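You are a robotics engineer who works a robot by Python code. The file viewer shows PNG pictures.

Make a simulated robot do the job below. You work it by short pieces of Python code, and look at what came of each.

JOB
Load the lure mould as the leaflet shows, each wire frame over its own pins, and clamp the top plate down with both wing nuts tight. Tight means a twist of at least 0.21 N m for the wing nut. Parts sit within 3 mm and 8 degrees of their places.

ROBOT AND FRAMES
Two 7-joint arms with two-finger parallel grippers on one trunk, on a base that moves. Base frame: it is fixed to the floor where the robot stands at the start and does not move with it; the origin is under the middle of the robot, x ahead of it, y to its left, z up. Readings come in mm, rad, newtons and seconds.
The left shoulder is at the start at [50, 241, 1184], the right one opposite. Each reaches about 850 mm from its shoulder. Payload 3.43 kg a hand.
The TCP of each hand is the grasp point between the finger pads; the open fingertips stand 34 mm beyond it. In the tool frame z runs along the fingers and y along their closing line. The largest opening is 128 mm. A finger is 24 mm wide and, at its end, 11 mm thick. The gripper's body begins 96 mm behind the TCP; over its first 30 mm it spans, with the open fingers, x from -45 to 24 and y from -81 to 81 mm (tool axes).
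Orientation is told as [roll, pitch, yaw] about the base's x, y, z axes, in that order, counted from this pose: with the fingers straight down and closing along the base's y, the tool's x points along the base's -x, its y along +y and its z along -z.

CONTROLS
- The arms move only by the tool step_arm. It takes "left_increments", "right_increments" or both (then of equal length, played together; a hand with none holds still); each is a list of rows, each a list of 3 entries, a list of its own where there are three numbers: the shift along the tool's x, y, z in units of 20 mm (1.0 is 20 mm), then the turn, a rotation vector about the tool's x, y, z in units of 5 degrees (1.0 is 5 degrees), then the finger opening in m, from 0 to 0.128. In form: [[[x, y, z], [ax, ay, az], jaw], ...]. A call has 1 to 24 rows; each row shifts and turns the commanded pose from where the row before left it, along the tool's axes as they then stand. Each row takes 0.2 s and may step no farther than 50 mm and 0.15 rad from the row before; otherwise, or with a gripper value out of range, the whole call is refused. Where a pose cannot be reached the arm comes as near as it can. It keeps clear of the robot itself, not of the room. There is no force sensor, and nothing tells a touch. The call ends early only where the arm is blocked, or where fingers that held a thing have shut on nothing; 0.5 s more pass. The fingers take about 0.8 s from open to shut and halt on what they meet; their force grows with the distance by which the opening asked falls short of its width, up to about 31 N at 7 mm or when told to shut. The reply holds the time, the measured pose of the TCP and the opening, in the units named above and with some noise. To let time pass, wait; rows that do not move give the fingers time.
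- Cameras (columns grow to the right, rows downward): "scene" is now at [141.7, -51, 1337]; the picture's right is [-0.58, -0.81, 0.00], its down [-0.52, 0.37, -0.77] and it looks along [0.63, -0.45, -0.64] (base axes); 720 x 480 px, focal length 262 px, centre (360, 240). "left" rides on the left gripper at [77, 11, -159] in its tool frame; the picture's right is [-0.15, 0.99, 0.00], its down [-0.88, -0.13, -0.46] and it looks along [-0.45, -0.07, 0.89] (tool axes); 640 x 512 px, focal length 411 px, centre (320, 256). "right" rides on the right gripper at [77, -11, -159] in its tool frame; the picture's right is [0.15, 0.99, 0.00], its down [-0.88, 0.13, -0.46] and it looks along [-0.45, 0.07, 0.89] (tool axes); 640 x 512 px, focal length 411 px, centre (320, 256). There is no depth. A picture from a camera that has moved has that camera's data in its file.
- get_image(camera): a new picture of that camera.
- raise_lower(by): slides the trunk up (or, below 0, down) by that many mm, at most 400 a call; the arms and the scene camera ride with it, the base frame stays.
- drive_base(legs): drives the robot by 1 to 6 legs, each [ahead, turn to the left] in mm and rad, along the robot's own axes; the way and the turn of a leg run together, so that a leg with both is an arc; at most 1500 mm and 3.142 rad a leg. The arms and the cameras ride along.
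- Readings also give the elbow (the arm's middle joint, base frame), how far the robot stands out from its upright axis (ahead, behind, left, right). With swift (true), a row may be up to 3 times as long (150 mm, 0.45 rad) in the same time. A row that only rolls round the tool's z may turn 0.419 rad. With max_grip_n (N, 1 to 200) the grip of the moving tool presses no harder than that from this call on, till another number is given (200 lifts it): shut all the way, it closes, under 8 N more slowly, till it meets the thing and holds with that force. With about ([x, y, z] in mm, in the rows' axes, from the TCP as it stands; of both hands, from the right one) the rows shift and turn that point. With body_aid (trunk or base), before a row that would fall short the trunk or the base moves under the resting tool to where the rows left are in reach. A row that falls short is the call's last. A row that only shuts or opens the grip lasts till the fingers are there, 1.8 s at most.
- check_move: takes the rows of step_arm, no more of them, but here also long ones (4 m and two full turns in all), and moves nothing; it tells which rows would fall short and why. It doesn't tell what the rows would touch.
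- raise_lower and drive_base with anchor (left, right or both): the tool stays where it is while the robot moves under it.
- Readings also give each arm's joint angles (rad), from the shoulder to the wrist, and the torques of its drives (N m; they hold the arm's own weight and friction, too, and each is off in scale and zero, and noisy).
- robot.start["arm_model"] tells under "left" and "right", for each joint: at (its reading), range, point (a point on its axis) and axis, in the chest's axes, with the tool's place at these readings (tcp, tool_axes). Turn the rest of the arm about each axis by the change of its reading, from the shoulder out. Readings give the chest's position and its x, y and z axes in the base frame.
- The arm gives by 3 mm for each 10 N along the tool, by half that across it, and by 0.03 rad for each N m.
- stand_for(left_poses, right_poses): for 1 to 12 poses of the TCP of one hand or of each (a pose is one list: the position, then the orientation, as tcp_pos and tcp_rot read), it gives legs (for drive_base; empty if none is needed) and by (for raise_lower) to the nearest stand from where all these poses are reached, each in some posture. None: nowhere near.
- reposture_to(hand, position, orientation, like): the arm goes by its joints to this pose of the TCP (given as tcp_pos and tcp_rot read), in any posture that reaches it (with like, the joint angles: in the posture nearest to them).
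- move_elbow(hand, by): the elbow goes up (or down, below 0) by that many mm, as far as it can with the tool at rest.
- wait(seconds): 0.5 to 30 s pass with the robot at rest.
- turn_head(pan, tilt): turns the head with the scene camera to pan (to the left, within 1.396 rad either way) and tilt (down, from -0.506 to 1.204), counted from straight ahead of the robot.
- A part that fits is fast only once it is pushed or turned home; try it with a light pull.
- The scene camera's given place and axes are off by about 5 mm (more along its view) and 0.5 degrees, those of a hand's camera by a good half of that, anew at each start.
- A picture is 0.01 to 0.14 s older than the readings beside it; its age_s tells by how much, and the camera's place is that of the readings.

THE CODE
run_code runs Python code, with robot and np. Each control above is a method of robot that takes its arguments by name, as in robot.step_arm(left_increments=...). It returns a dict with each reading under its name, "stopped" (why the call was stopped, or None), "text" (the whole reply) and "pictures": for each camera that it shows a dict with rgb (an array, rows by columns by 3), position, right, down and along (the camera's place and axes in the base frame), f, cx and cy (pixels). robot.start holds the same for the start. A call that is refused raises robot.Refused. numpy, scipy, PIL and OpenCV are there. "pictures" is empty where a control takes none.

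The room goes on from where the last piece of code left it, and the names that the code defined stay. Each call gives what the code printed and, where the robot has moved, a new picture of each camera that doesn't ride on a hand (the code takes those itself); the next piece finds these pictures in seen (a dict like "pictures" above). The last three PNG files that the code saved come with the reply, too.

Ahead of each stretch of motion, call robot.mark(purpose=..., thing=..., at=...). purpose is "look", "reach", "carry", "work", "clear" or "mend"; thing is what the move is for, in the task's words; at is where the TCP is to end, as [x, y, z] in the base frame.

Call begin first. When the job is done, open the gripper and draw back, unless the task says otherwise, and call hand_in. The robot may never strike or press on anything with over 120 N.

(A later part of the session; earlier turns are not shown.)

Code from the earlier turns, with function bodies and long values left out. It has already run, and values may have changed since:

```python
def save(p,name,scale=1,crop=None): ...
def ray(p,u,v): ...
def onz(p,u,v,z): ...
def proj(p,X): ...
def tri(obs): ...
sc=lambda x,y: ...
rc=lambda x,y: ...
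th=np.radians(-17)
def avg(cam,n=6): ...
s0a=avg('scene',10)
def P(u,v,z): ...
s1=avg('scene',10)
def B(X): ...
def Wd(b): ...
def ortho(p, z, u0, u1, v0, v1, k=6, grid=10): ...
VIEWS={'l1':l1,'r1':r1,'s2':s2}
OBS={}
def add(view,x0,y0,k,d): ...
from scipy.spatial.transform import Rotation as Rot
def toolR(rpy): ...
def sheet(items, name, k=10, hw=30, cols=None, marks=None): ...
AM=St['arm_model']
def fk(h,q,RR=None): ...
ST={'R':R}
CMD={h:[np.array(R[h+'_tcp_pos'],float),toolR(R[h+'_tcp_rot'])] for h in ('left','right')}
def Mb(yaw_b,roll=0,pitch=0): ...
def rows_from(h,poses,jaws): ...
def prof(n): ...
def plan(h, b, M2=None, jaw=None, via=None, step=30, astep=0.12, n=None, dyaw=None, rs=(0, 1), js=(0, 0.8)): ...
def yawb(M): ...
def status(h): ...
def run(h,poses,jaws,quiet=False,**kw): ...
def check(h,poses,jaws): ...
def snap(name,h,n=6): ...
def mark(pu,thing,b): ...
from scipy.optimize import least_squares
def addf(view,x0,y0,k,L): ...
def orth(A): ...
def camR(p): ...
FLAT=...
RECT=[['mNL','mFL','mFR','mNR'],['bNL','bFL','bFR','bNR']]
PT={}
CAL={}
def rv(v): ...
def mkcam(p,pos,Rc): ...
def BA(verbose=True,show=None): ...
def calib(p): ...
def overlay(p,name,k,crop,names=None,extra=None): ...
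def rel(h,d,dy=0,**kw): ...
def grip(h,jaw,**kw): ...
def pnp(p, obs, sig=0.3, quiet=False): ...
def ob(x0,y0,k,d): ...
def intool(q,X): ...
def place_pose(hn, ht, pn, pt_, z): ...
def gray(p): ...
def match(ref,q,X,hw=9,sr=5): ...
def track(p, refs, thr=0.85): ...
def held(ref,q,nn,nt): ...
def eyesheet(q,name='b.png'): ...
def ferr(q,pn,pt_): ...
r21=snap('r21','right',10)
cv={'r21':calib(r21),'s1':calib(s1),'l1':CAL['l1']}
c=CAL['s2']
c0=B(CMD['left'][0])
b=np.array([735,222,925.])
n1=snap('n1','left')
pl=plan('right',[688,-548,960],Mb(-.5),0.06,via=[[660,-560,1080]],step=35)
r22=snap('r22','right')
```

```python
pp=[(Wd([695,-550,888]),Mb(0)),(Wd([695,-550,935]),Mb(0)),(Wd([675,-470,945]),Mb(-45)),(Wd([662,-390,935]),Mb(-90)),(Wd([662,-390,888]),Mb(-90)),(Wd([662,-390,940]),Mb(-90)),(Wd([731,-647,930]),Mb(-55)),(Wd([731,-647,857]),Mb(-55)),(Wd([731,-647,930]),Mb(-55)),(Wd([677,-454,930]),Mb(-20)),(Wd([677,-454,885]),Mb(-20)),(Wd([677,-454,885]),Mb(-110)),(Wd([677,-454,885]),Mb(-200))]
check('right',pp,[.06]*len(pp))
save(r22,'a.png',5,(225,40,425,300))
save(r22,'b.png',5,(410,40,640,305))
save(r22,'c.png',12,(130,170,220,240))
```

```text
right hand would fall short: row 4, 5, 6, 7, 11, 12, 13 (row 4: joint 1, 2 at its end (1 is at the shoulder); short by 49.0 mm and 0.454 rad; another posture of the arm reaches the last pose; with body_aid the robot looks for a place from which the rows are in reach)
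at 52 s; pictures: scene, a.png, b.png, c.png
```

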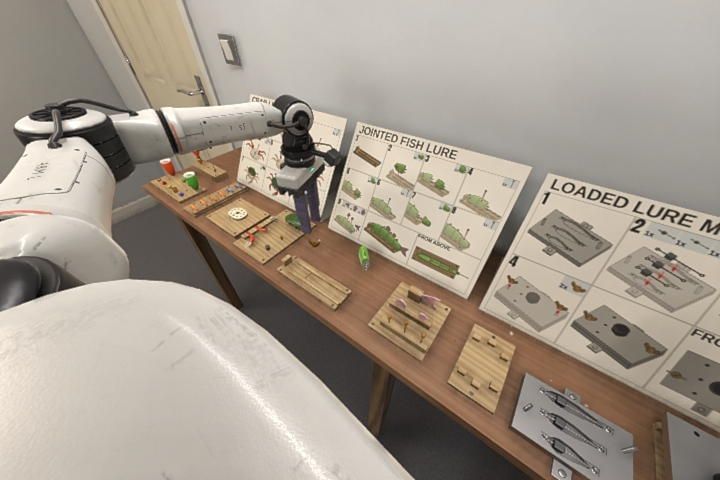

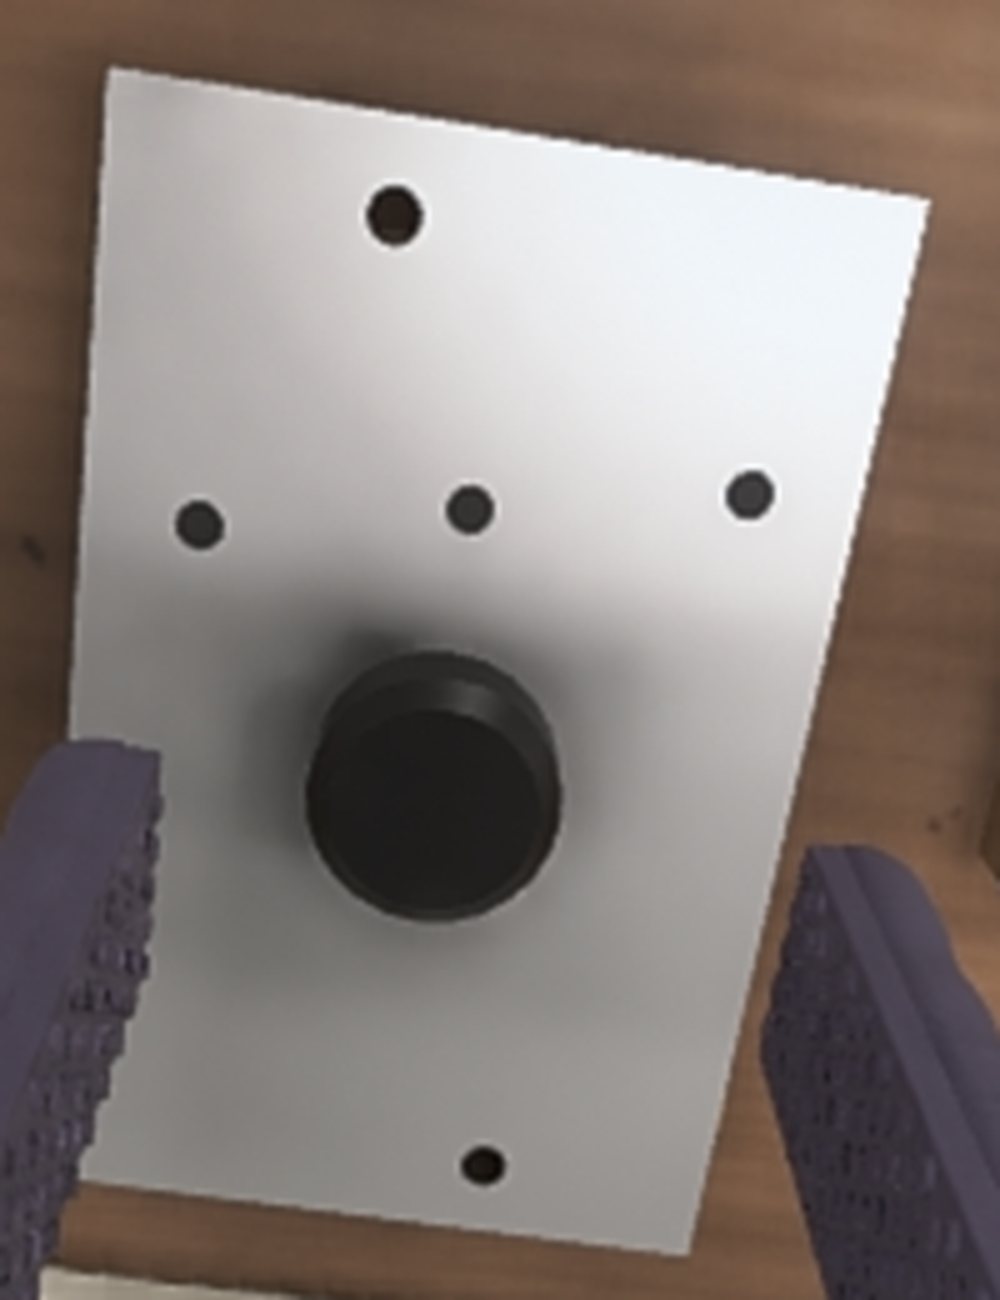

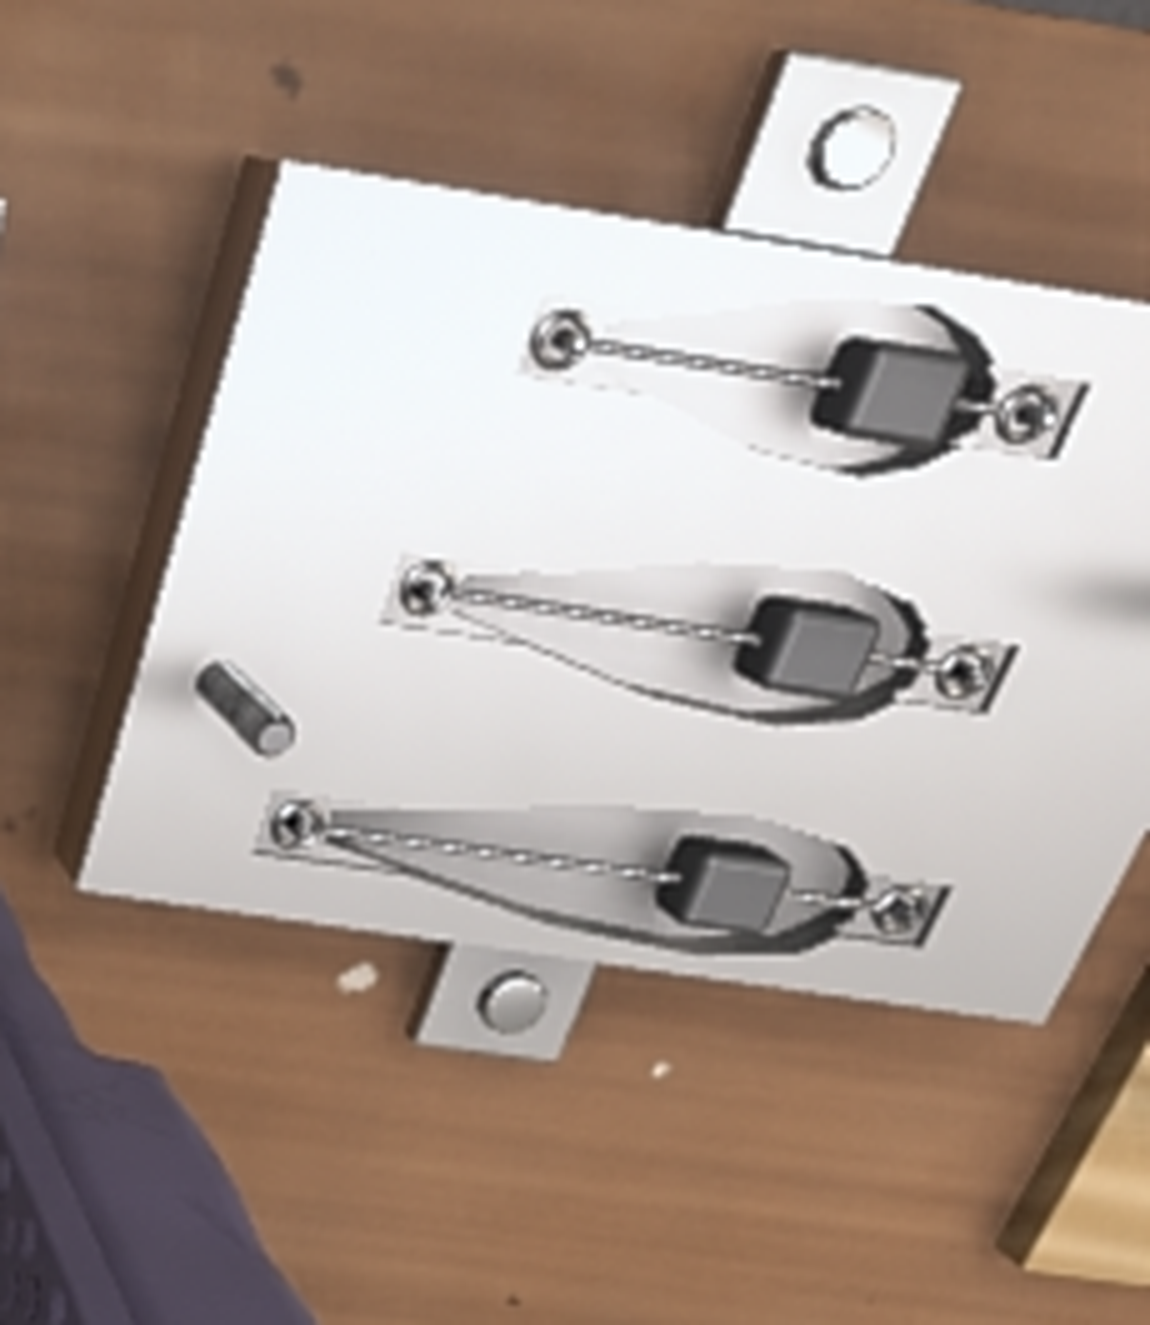

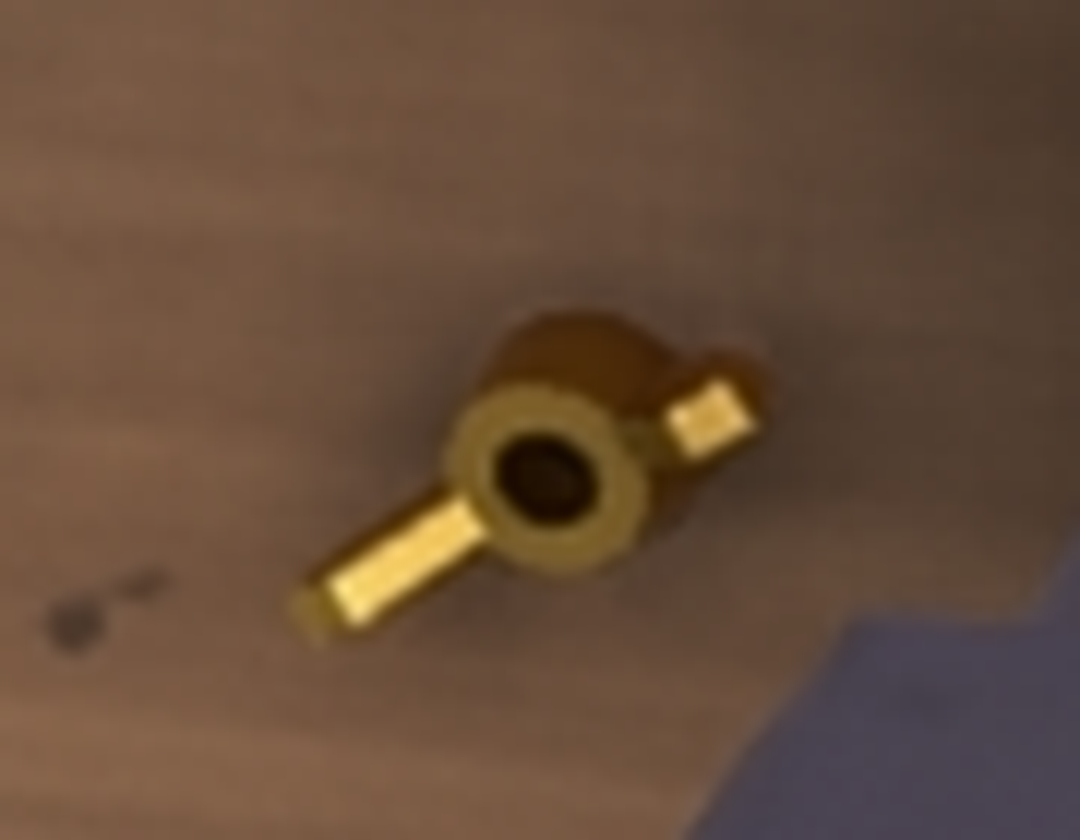

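```python
add('r22',225,40,5,dict(tNR=(108,68),tNL=(932,202),tFL=(688,1256),hN=(394,215),hF=(483,1166),g1=(200,525),g2=(470,509),g3=(750,494)))
add('r22',410,40,5,dict(mNR=(281,159),mNRb=(247,155),mFR=(76,888),mFL=(1043,1025),stR=(274,738),tabNR=(790,52),tabNL=(964,84),crumb=(660,1070),bFR=(1022,1268)))
add('r22',130,170,12,dict(n1c=(546,478),spot2=(74,622)))
add('r1',305,255,14,dict(n1c=(342,337)))
add('r1',137,36,6,{})
add('r1',277,70,6,dict(hN=(740,891),g2=(786,1037),g3=(954,1013),tNL=(1054,852)))
addf('r22',225,40,5,[(-1,1,160,753),(1,1,808,846)])
addf('n1',260,150,8,[(-1,1,110,456),(1,1,784,362)])
for n in ['tNR','tNL','tFL','tFR','hN','hF','g1','g2','g3','knob']: OBS[n].pop('s1',None);OBS[n].pop('l1',None)
FLAT.append(['tNR','tNL','tFL','tFR','hN','hF','g1','g2','g3']);RECT.append(['tNR','tNL','tFL','tFR'])
BA(False,show=['tNR','tNL','tFL','tFR','hN','hF','g1','g2','g3','stL','stR','n1c','mNL','mFL','mFR','mNR'])
print(np.linalg.norm(PT['hN']-PT['hF']),np.linalg.norm(PT['stL']-PT['stR']))
def ik(h,T,M,q0,w=.3):
    rg=np.array(AM[h]['range']);RR=ST['R']
    def f(q):
        a,b,_,_=fk(h,q,RR);return np.r_[a-T,300*Rot.from_matrix(b@M.T).as_rotvec(),w*(q-q0)]
    s=least_squares(f,np.clip(q0,rg[:,0]+1e-3,rg[:,1]-1e-3),bounds=(rg[:,0],rg[:,1]));return s.x,np.linalg.norm(s.fun[:6])
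qa=np.array(ST['R']['right_joint angles'])
for E in ([540,-650,1020],[600,-600,1000]):
    qb,e=ik('right',Wd(E),Mb(0),np.array([1.5,1.2,-1.5,1.8,-1.5,1.7,-2.5]));print(E,qb,e)
    for s in np.linspace(0,1,11):
        T,M,pts,_=fk('right',qa+(qb-qa)*s,ST['R']);print(B(T).round(0),yawb(M).round(0),'elbow',B(pts[3]).round(0))
```

```text
cost 260.2945492503235 435
{'left': array([ 1.047, -1.278,  0.769, -1.132, -1.856, -5.975]), 'right': array([-0.497, -0.729,  0.597, -1.114,  4.318,  0.757]), 'scene': array([-3.423, -0.698,  5.527,  7.476, -7.958,  3.212])} fg [11.572  0.919 31.1   -0.061] sd [0.193 0.706 1.307 0.98  0.882 0.938 0.278 0.738 1.318 1.344 1.118 1.032] [0.069 0.09  1.455 0.258]
l16 [ 669.45 -248.56  872.52] [  0.08   0.18 179.59]
r21 [ 521.34 -668.27 1168.08] [-0.11  0.04 -6.77]
n1 [735.69 223.45 926.08] [ -0.15  -0.11 107.23]
r22 [ 687.33 -547.34  959.07] [-0.04  0.09 -0.55]
mNL [ 613.07 -314.17  837.46] 
mFL [ 711.52 -314.97  837.46] 
mFR [ 710.3  -465.64  837.47] 
stL [ 648.15 -325.93  863.32] {'l1': array([-0. ,  0.9])}
stR [ 677.37 -454.41  863.32] 
mNR [ 611.86 -464.86  837.44] 
tNR [ 619.88 -599.16  850.62] 
tNL [ 620.74 -500.72  850.62] 
tFL [ 770.72 -502.06  850.63] 
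tFR [ 769.84 -600.49  850.63] 
hN [ 631.17 -564.29  850.64] 
hF [ 759.43 -535.36  850.63] 
g1 [ 671.04 -584.49  850.63] 
g2 [ 664.26 -550.48  850.63] 
g3 [ 657.52 -515.45  850.63] 
n1c [ 731.14 -647.67  832.83] 
131.48906744290127 131.76303543720144
[540, -650, 1020] [ 1.632  1.479 -1.373  2.157 -1.421  1.782 -2.565] 0.00022979511724802778
[ 688. -546.  958.] [-0.  0. -0.] elbow [ 457. -686. 1327.]
[ 668. -635. 1005.] [-6. -3. -8.] elbow [ 401. -707. 1356.]
[ 631. -702. 1039.] [ -8.  -5. -15.] elbow [ 342. -724. 1366.]
[ 588. -745. 1054.] [ -8.  -6. -22.] elbow [ 287. -740. 1357.]
[ 549. -765. 1052.] [ -5.  -5. -26.] elbow [ 244. -753. 1333.]
[ 523. -764. 1038.] [ -1.  -3. -28.] elbow [ 215. -765. 1299.]
[ 511. -748. 1022.] [  2.  -1. -27.] elbow [ 203. -775. 1262.]
[ 511. -723. 1009.] [  5.   0. -22.] elbow [ 207. -783. 1227.]
[ 519. -695. 1004.] [  6.   1. -16.] elbow [ 226. -789. 1201.]
[ 530. -669. 1008.] [ 5.  1. -8.] elbow [ 253. -793. 1188.]
[ 540. -650. 1020.] [-0.  0. -0.] elbow [ 284. -793. 1190.]
[600, -600, 1000] [ 1.596  1.22  -1.421  2.047 -1.483  1.721 -2.425] 0.0001370258158245226
[ 688. -546.  958.] [-0.  0. -0.] elbow [ 457. -686. 1327.]
[ 669. -642. 1002.] [ -5.  -3. -10.] elbow [ 397. -712. 1351.]
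[ 632. -712. 1030.] [ -6.  -6. -19.] elbow [ 337. -734. 1353.]
[ 591. -754. 1035.] [ -4.  -6. -27.] elbow [ 285. -753. 1336.]
[ 558. -767. 1023.] [ -0.  -4. -32.] elbow [ 247. -768. 1304.]
[ 542. -757. 1002.] [  4.  -1. -33.] elbow [ 228. -779. 1263.]
[ 542. -730.  982.] [  8.   1. -30.] elbow [ 230. -788. 1223.]
[ 553. -693.  971.] [ 11.   3. -25.] elbow [ 250. -792. 1190.]
[ 570. -655.  970.] [ 10.   3. -17.] elbow [ 283. -793. 1171.]
[ 586. -622.  981.] [ 7.  1. -8.] elbow [ 324. -789. 1171.]
[ 600. -600. 1000.] [0. 0. 0.] elbow [ 363. -780. 1189.]
at 52 s; pictures: none, as the robot has not moved
```

```python
mark('reach','top plate',[695,-550,888])
r=robot.reposture_to(hand='right',position=[float(x) for x in Wd([600,-600,1000])],orientation=[0,0,float(th)],like=[float(x) for x in qb])
ST['R']=r;CMD['right']=[Wd([600,-600,1000]),Mb(0)];print(r['text']);status('right')
check('right',pp,[.06]*len(pp))
c=CAL['r22']
for z in (870,874,877,880): print(z,B(onz(c,225+430/5,40+812/5,z)).round(1),np.linalg.norm(onz(c,225+306/5,40+795/5,z)-onz(c,225+563/5,40+795/5,z)),B(onz(c,225+440/5,40+651/5,z-15)).round(1))
print(B((PT['hN']+PT['hF'])/2))
save(s0a,'a.png',20,(440,200,505,250))
```

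```text
clock: 57.4
left_tcp_pos: [768.8, -1.5, 926.0]
left_tcp_rot: [-0.004, -0.003, 1.573]
left_opening: 39.1
left_joint angles: [1.639, 1.381, -1.721, 1.541, -1.557, 1.487, -0.993]
left_joint torques: [8.19, -1.43, 6.63, -0.25, 0.02, 0.03, 0.0]
left_elbow: [509.0, 144.8, 1187.3]
right_tcp_pos: [397.7, -749.9, 1000.6]
right_tcp_rot: [0.0, 0.0, -0.297]
right_opening: 61.8
right_joint angles: [1.534, 1.215, -1.354, 2.046, -1.499, 1.738, -2.424]
right_joint torques: [9.94, 0.38, 5.91, -0.35, 0.07, 0.02, -0.05]
right_elbow: [119.5, -851.0, 1184.6]
trunk travel left (down, up): [-355.0, 46.0]
robot x, y, heading: [172.0, -298.5, -0.413]
stands out: [496.0, 280.0, 594.0, 590.0]
chest position: [169.8, -300.7, 1184.7]
chest axes: [[0.9153, -0.4028, 0.0001], [0.4028, 0.9153, 0.0], [-0.0001, 0.0, 1.0]]
head pan, tilt: [0.75, 0.75]
right t 57.4 meas [ 599.6 -600.9 1000.6] [ 0.    0.   -0.02] cmd [ 600. -600. 1000.] [0. 0. 0.] fk [ 599.8 -600.7 1000. ] jaw 61.8 stop None
   q [1.534, 1.215, -1.354, 2.046, -1.499, 1.738, -2.424] tau [9.94, 0.38, 5.91, -0.35, 0.07, 0.02, -0.05] elbow [ 363. -779. 1185.] chest z 1184.7
every row is in reach
870 [ 698.5 -550.9  870. ] 32.4660323540346 [ 681.8 -552.   855. ]
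874 [ 697. -551.  874.] 31.94140674552054 [ 680.7 -552.1  859. ]
877 [ 696.  -551.1  877. ] 31.54793753913498 [ 679.9 -552.2  862. ]
880 [ 694.9 -551.2  880. ] 31.154468332749442 [ 679.1 -552.2  865. ]
[ 695.299 -549.822  850.633]
at 57 s; pictures: scene, a.png
```

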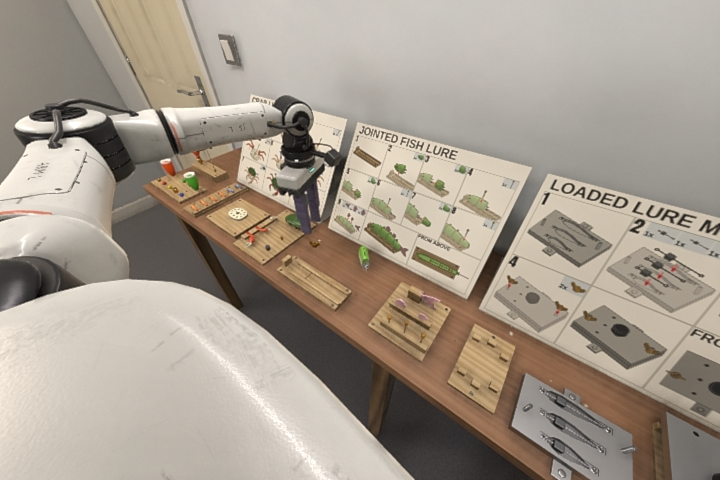

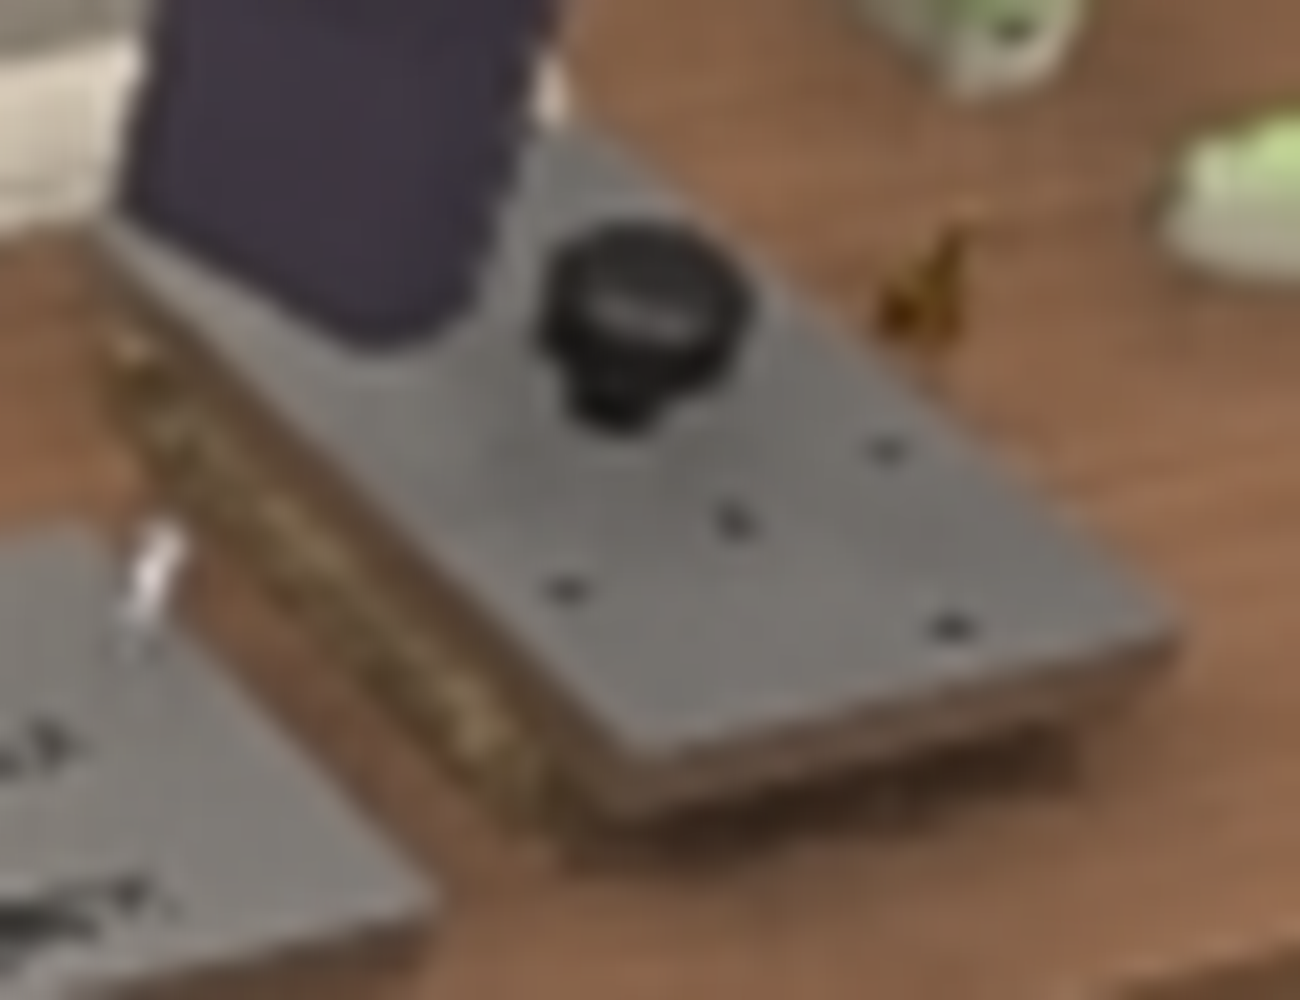

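```python
r23=snap('r23','right')
b=np.array([695.5,-550.6,889.5])
run('right',*plan('right',b,Mb(-.5),0.048,via=[[685,-556,975],[695.5,-550.6,950]],step=28))
r24=snap('r24','right')
overlay(r23,'a.png',4,(260,130,640,380))
overlay(r24,'b.png',3,(160,0,640,370))
```

```text
right t 59.3 meas [ 696.3 -550.3  890.3] [-0.17  0.23 -0.53] cmd [ 695.5 -550.6  889.5] [ 0.   0.  -0.5] fk [ 697.4 -551.1  888.2] jaw 49.7 stop None
   q [1.386, 0.866, -1.499, 1.693, -1.698, 1.522, -2.424] tau [13.16, 1.55, 6.11, 1.3, -0.07, -0.08, 0.03] elbow [ 456. -726. 1144.] chest z 1181.2
mFL 1351 748; mFR 743 666; pSn 1341 406; pSt 1056 363; pMn 1301 548; pMt 967 501; pLn 1262 683; pLt 884 631; stL 1516 566; stR 874 608; tabNL 1298 211; tabNR 1192 194; crumb 1110 761; mNLb 1517 345; bFR 1342 886; scF 1500 885; eSn 1491 802; mNR 884 265; mNRb 860 243; tNR 230 229; tNL 719 304; tFL 539 888; tFR 132 838; hN 395 308; hF 412 835; g1 264 473; g2 430 466; g3 601 459; knob 413 662; 
mFR 909 748; pSt 1320 329; pMt 1194 526; pLt 1082 702; stR 1087 645; crumb 1333 873; mNR 1102 184; mNRb 1062 182; tNR 214 102; tNL 886 215; tFL 666 1021; tFR 174 962; hN 448 226; hF 511 957; g1 292 475; g2 507 462; g3 731 451; knob 481 710;
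at 59 s; pictures: scene, a.png, b.png
```

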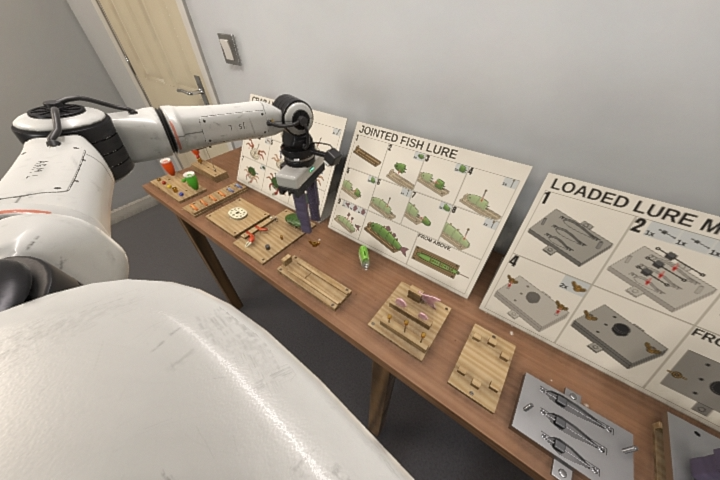

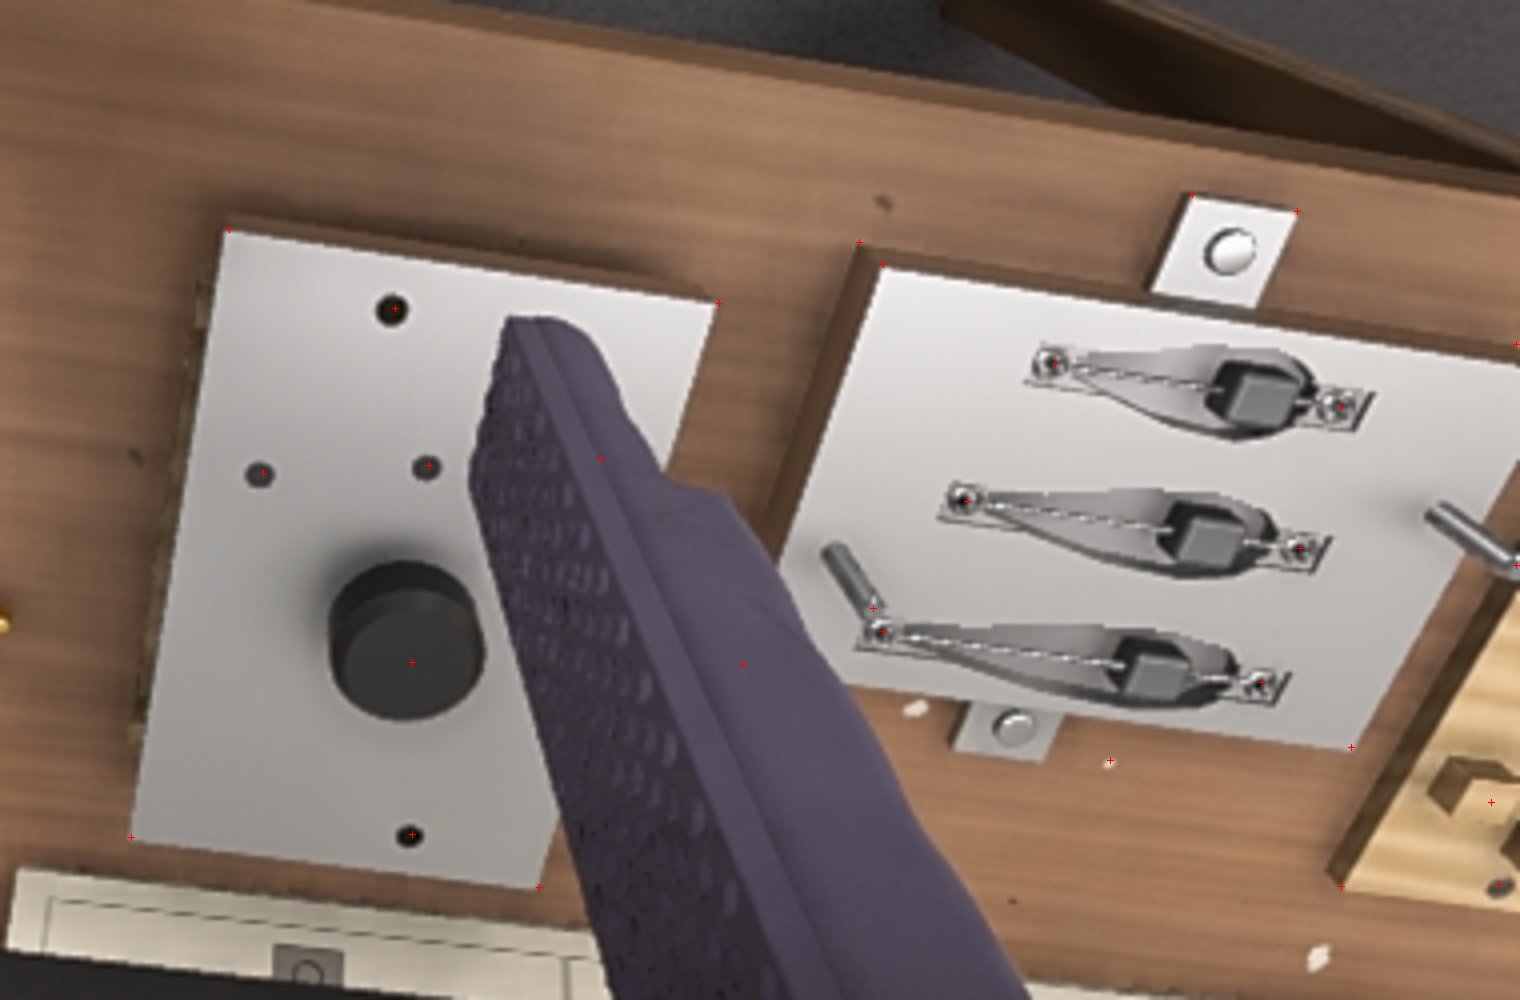

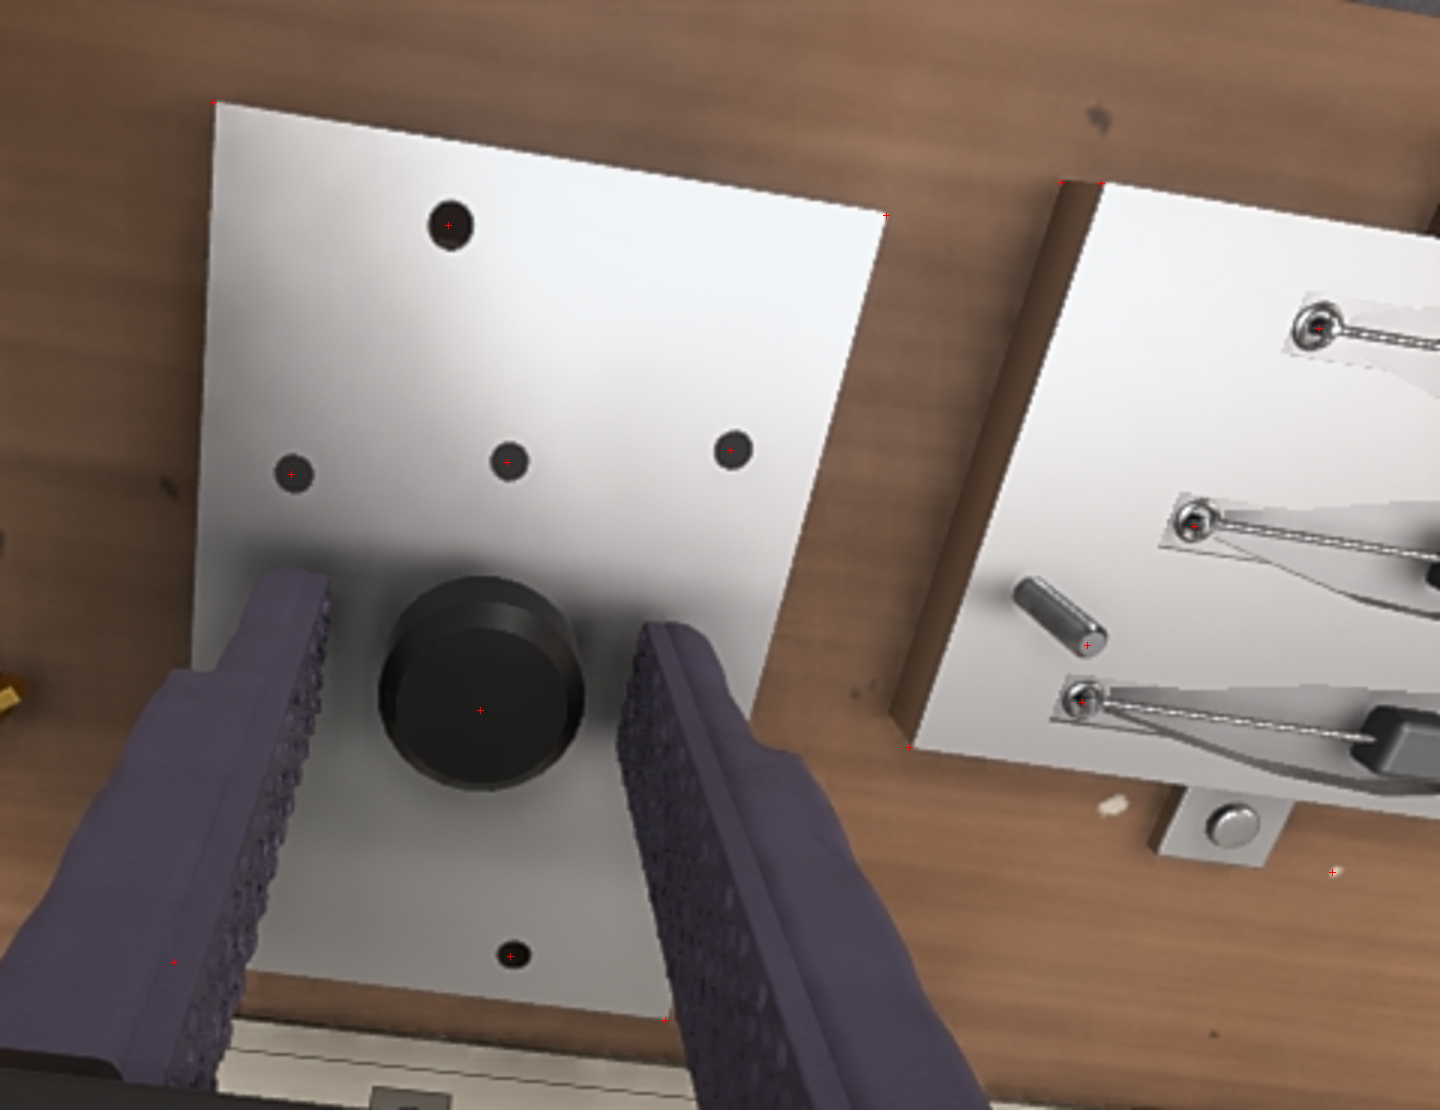

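```python
add('r23',260,130,4,dict(tNR=(226,231),tNL=(717,305),tFL=(536,889),tFR=(128,840),hN=(392.5,310),hF=(409.5,836),g1=(260,475),g2=(426.5,467.5),mNR=(882,267),mNRb=(859,244),tabNR=(1191,195),tabNL=(1297,213),mFL=(1350,750),crumb=(1108,763),bFR=(1340,889),scF=(1500,887)))
add('r24',160,0,3,dict(tNR=(216,101),tNL=(888,214),tFL=(670,1020),hN=(451,225),hF=(514,954.5),g1=(294.5,473),g2=(509.5,461),g3=(733.5,450),mNR=(1105,183),mNRb=(1063,180),mFR=(913,747),stR=(1092,643),crumb=(1335,871)))
addf('r24',160,0,3,[(-1,1,329,577),(1,1,646,622)])
BA(False,show=['tNR','tNL','tFL','tFR','hN','hF','g1','g2','g3','stL','stR','n1c','mNL','mFL','mFR','mNR'])
c=CAL['r23'];print([((proj(c,PT['tNR']-[0,0,t])-[260,130])*4).round(0) for t in (10,12,14,16)],[((proj(c,PT['tNL']-[0,0,t])-[260,130])*4).round(0) for t in (10,12,14,16)])
grip('right',0.0,max_grip_n=200)
r25=snap('r25','right')
overlay(r25,'b.png',3,(160,0,640,370))
```

```text
cost 286.3716078098437 509
{'left': array([ 1.039, -1.199,  0.773, -0.938, -1.769, -5.92 ]), 'right': array([-0.682, -0.569,  0.757, -0.484,  4.896,  0.932]), 'scene': array([-3.333, -0.745,  5.539,  7.455, -8.07 ,  3.338])} fg [11.578  0.938 31.182 -0.139] sd [0.187 0.698 1.298 0.959 0.849 0.866 0.246 0.715 1.306 1.156 1.002 0.922] [0.067 0.086 1.446 0.248]
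n1 [735.69 223.45 926.08] [ -0.15  -0.11 107.23]
r22 [ 687.3  -547.34  959.17] [-0.04  0.1  -0.55]
r23 [ 599.61 -600.61 1000.14] [0.01 0.03 0.  ]
r24 [ 696.44 -551.15  890.42] [-0.17  0.21 -0.55]
mNL [ 613.07 -314.14  837.54] 
mFL [ 711.48 -314.94  837.53] 
mFR [ 710.27 -465.55  837.56] 
stL [ 648.14 -325.88  863.43] {'l1': array([-0. ,  0.9])}
stR [ 677.32 -454.33  863.45] 
mNR [ 611.88 -464.78  837.52] 
tNR [ 619.94 -599.29  850.48] 
tNL [ 620.77 -500.73  850.46] 
tFL [ 770.75 -501.99  850.48] 
tFR [ 769.92 -600.56  850.48] 
hN [ 631.22 -564.3   850.49] 
hF [ 759.35 -535.32  850.48] 
g1 [ 671.06 -584.56  850.48] 
g2 [ 664.32 -550.54  850.48] 
g3 [ 657.6  -515.41  850.49] 
n1c [ 731.15 -647.65  832.74] 
[array([226., 215.]), array([226., 212.]), array([226., 209.]), array([226., 206.])] [array([704., 288.]), array([701., 285.]), array([699., 281.]), array([696., 278.])]
right t 60.4 meas [ 696.3 -550.3  890.4] [-0.17  0.11 -0.53] cmd [ 695.5 -550.6  889.5] [ 0.   0.  -0.5] fk [ 697.5 -551.1  889.1] jaw 31.5 stop None
   q [1.388, 0.867, -1.499, 1.695, -1.698, 1.522, -2.424] tau [13.39, 1.16, 6.08, 0.62, 0.01, 0.21, 0.03] elbow [ 457. -729. 1144.] chest z 1181.2
mFR 910 747; pSt 1321 328; pMt 1195 525; pLt 1083 701; stR 1089 644; crumb 1333 872; mNR 1103 183; mNRb 1062 181; tNR 213 101; tNL 887 214; tFL 666 1020; tFR 174 961; hN 449 225; hF 511 955; g1 292 473; g2 507 461; g3 731 450; knob 481 709;
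at 60 s; pictures: scene, b.png
```

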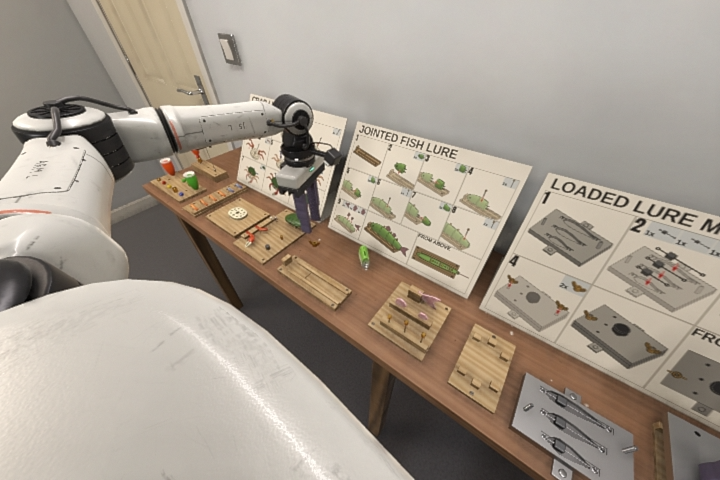

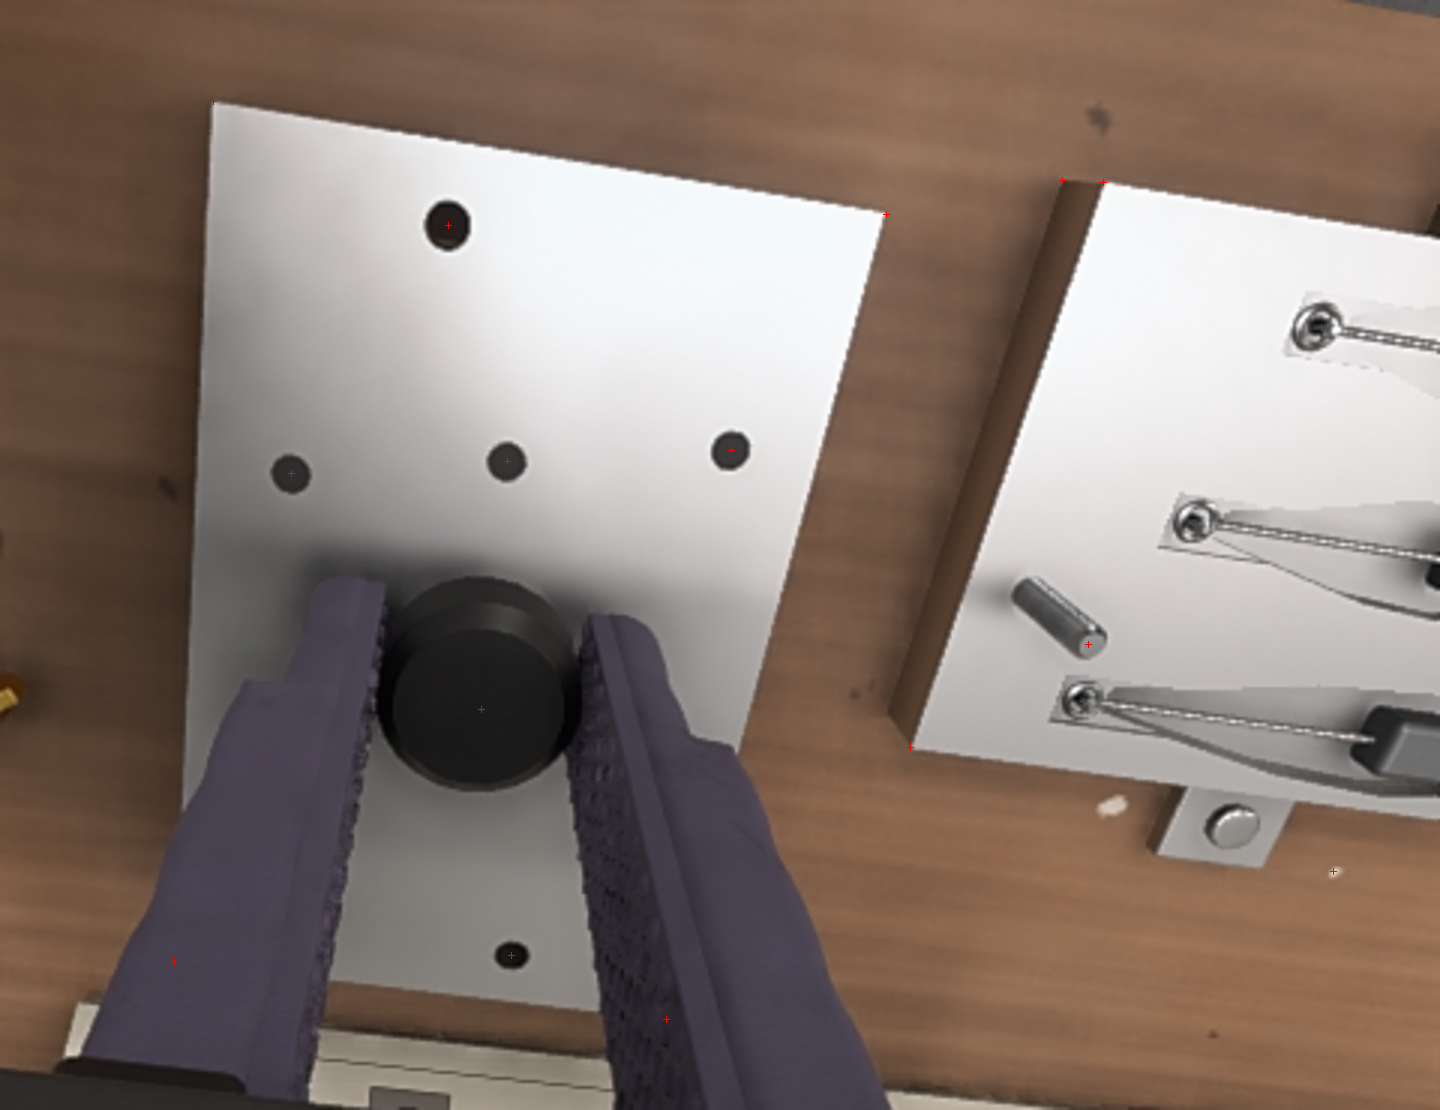

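```python
PLN=['tNR','tNL','tFL','tFR','hN','hF','g1','g2','g3']
q25=pnp(r25,ob(160,0,3,dict(tNR=(213,101),tNL=(885,214),hN=(448,225),hF=(511.5,955),g1=(291.5,473.5),g2=(507,461.5),g3=(731,450.5))))
PL0={n:intool(q25,PT[n]) for n in PLN};print(PL0)
def plate_target(PL,ztop):
    nrm=np.cross(PL['tFR']-PL['tNR'],PL['tNL']-PL['tNR']);nrm/=np.linalg.norm(nrm)
    a=PL['hF']-PL['hN'];b=PT['stR']-PT['stL']
    M=Rot.align_vectors([b/np.linalg.norm(b),[0,0,1]],[a/np.linalg.norm(a),nrm])[0].as_matrix()
    mid=(PT['stR']+PT['stL'])/2;mid[2]=ztop
    return B(mid-M@(PL['hF']+PL['hN'])/2),M
b,M=plate_target(PL0,881);print(b,yawb(M))
c0=B(CMD['right'][0])
mark('carry','top plate',[b[0],b[1],887.5])
pl=plan('right',b,M,via=[[c0[0],c0[1],965],[c0[0]-12,c0[1]+3,962],[b[0],b[1]-8,958],[b[0],b[1],960]],step=20,rs=(.14,.88),astep=.125)
print(len(pl[0]),[B(p[0]).round(0).tolist() for p in pl[0]])
run('right',*pl)
r26=snap('r26','right');s26=snap('s26','scene')
c=calib(r26)
overlay(r26,'b.png',3,(100,0,560,370),names=[n for n in PT if n not in PLN+['knob']],extra={n:c['T']+c['M']@PL0[n] for n in PLN})
```

```text
pnp [ 696.3  -550.68  890.38] [-0.18  0.14 -0.52] res [[-0.0, 0.1], [0.3, 0.0], [0.0, 0.0], [-0.1, -0.0], [0.0, -0.0], [-0.1, -0.1], [-0.1, -0.1]]
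{'tNR': array([ 75.817, -49.186,  40.24 ]), 'tNL': array([75.886, 49.38 , 39.947]), 'tFL': array([-74.101,  49.495,  39.562]), 'tFR': array([-74.174, -49.076,  39.87 ]), 'hN': array([ 64.858, -14.088,  40.093]), 'hF': array([-63.007,  16.056,  39.699]), 'g1': array([ 24.832, -33.984,  40.065]), 'g2': array([31.888, -0.03 , 39.974]), 'g3': array([38.922, 35.038, 39.88 ])}
[ 661.852 -391.122  920.896] [ -0.169   0.136 -90.465]
22 [[695.0, -551.0, 891.0], [695.0, -551.0, 896.0], [695.0, -550.0, 903.0], [695.0, -550.0, 912.0], [694.0, -548.0, 923.0], [692.0, -544.0, 936.0], [689.0, -535.0, 945.0], [686.0, -523.0, 951.0], [683.0, -510.0, 954.0], [680.0, -497.0, 956.0], [677.0, -484.0, 957.0], [675.0, -471.0, 957.0], [672.0, -458.0, 957.0], [670.0, -445.0, 956.0], [668.0, -431.0, 955.0], [666.0, -418.0, 953.0], [664.0, -406.0, 949.0], [662.0, -396.0, 942.0], [662.0, -392.0, 934.0], [662.0, -391.0, 927.0], [662.0, -391.0, 923.0], [662.0, -391.0, 921.0]]
right t 65.1 meas [ 662.  -391.9  921.9] [ -0.17   0.17 -90.49] cmd [ 661.9 -391.1  920.9] [ -0.17   0.14 -90.47] fk [ 662.9 -392.2  920.2] jaw 31.5 stop None
   q [1.422, 0.552, -1.473, 1.84, -1.684, 1.621, -0.4] tau [14.84, 0.96, 7.43, 1.19, -0.04, -0.07, -0.03] elbow [ 524. -657. 1143.] chest z 1181.7
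mNL 440 99; mFL 991 192; mFR 818 895; pSn 505 370; pSt 477 678; pMn 687 359; pMt 631 729; pLn 877 349; pLt 783 778; stL 629 211; stR 689 899; tabNL 322 435; tabNR 319 546; crumb 1021 436; mNLb 454 101; bFR 1267 80; mNR 396 842; mNRb 408 810; tNR 393 101; tNL 1066 214; tFL 846 1020; tFR 354 961; hN 628 225; hF 691 955; g1 472 473; g2 687 461; g3 911 450;
at 65 s; pictures: scene, b.png
```

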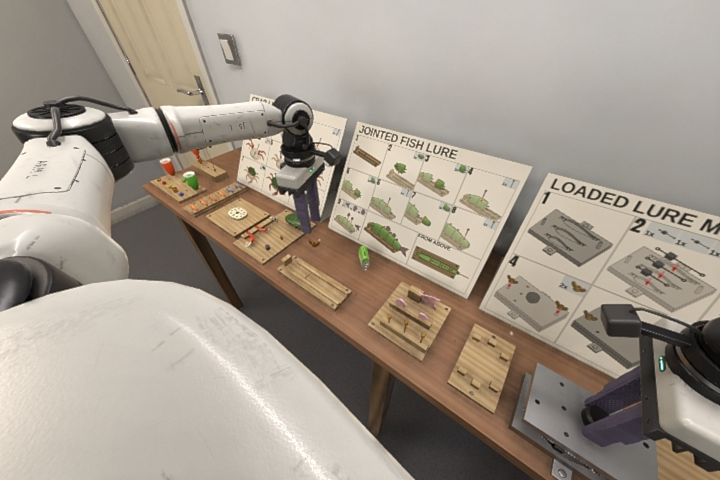

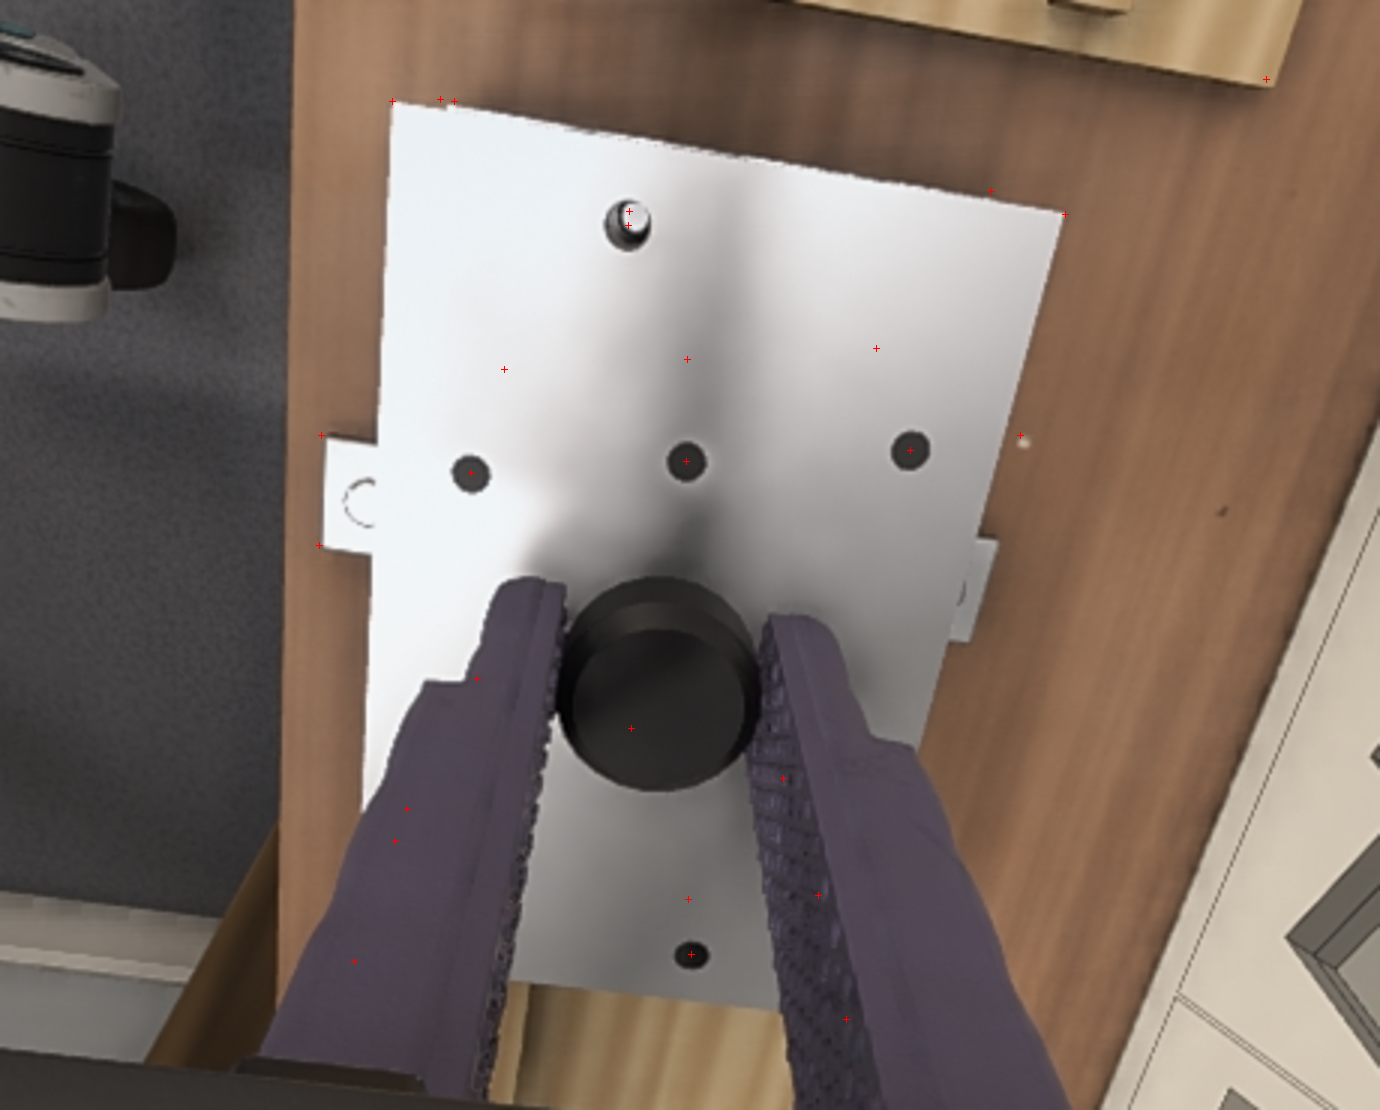

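```python
add('l5',150,0,4,dict(tabFR=(110,719),tabFL=(160,885)))
add('l2',0,35,6,dict(tabFR=(645,1327),tabFL=(819,1303)))
add('l10',0,0,3,dict(tabFR=(358,877),tabFL=(472,863)))
add('l16',150,0,3,dict(tabFL=(1323,111)))
add('r22',410,40,5,dict(tabFR=(414,1043),tabFL=(558,1061)))
add('r24',160,0,3,dict(tabFR=(1157,854),tabFL=(1263,867)))
c=calib(r26)
sheet([(r26,(100+x/3,y/3)) for x,y in [(630,222),(326,438),(322,547),(1024,442),(1274,87),(998,541),(969,642),(448,105)]],'a.png',k=14,hw=13,cols=4)
```

```text
0 x0,y0 (whole sheet) 297 61 k 14
1 x0,y0 (whole sheet) 170 133 k 14
2 x0,y0 (whole sheet) 142 169 k 14
3 x0,y0 (whole sheet) 350 134 k 14
4 x0,y0 (whole sheet) 512 -10 k 14
5 x0,y0 (whole sheet) 394 141 k 14
6 x0,y0 (whole sheet) 358 175 k 14
7 x0,y0 (whole sheet) 158 -4 k 14
at 65 s; pictures: a.png
```

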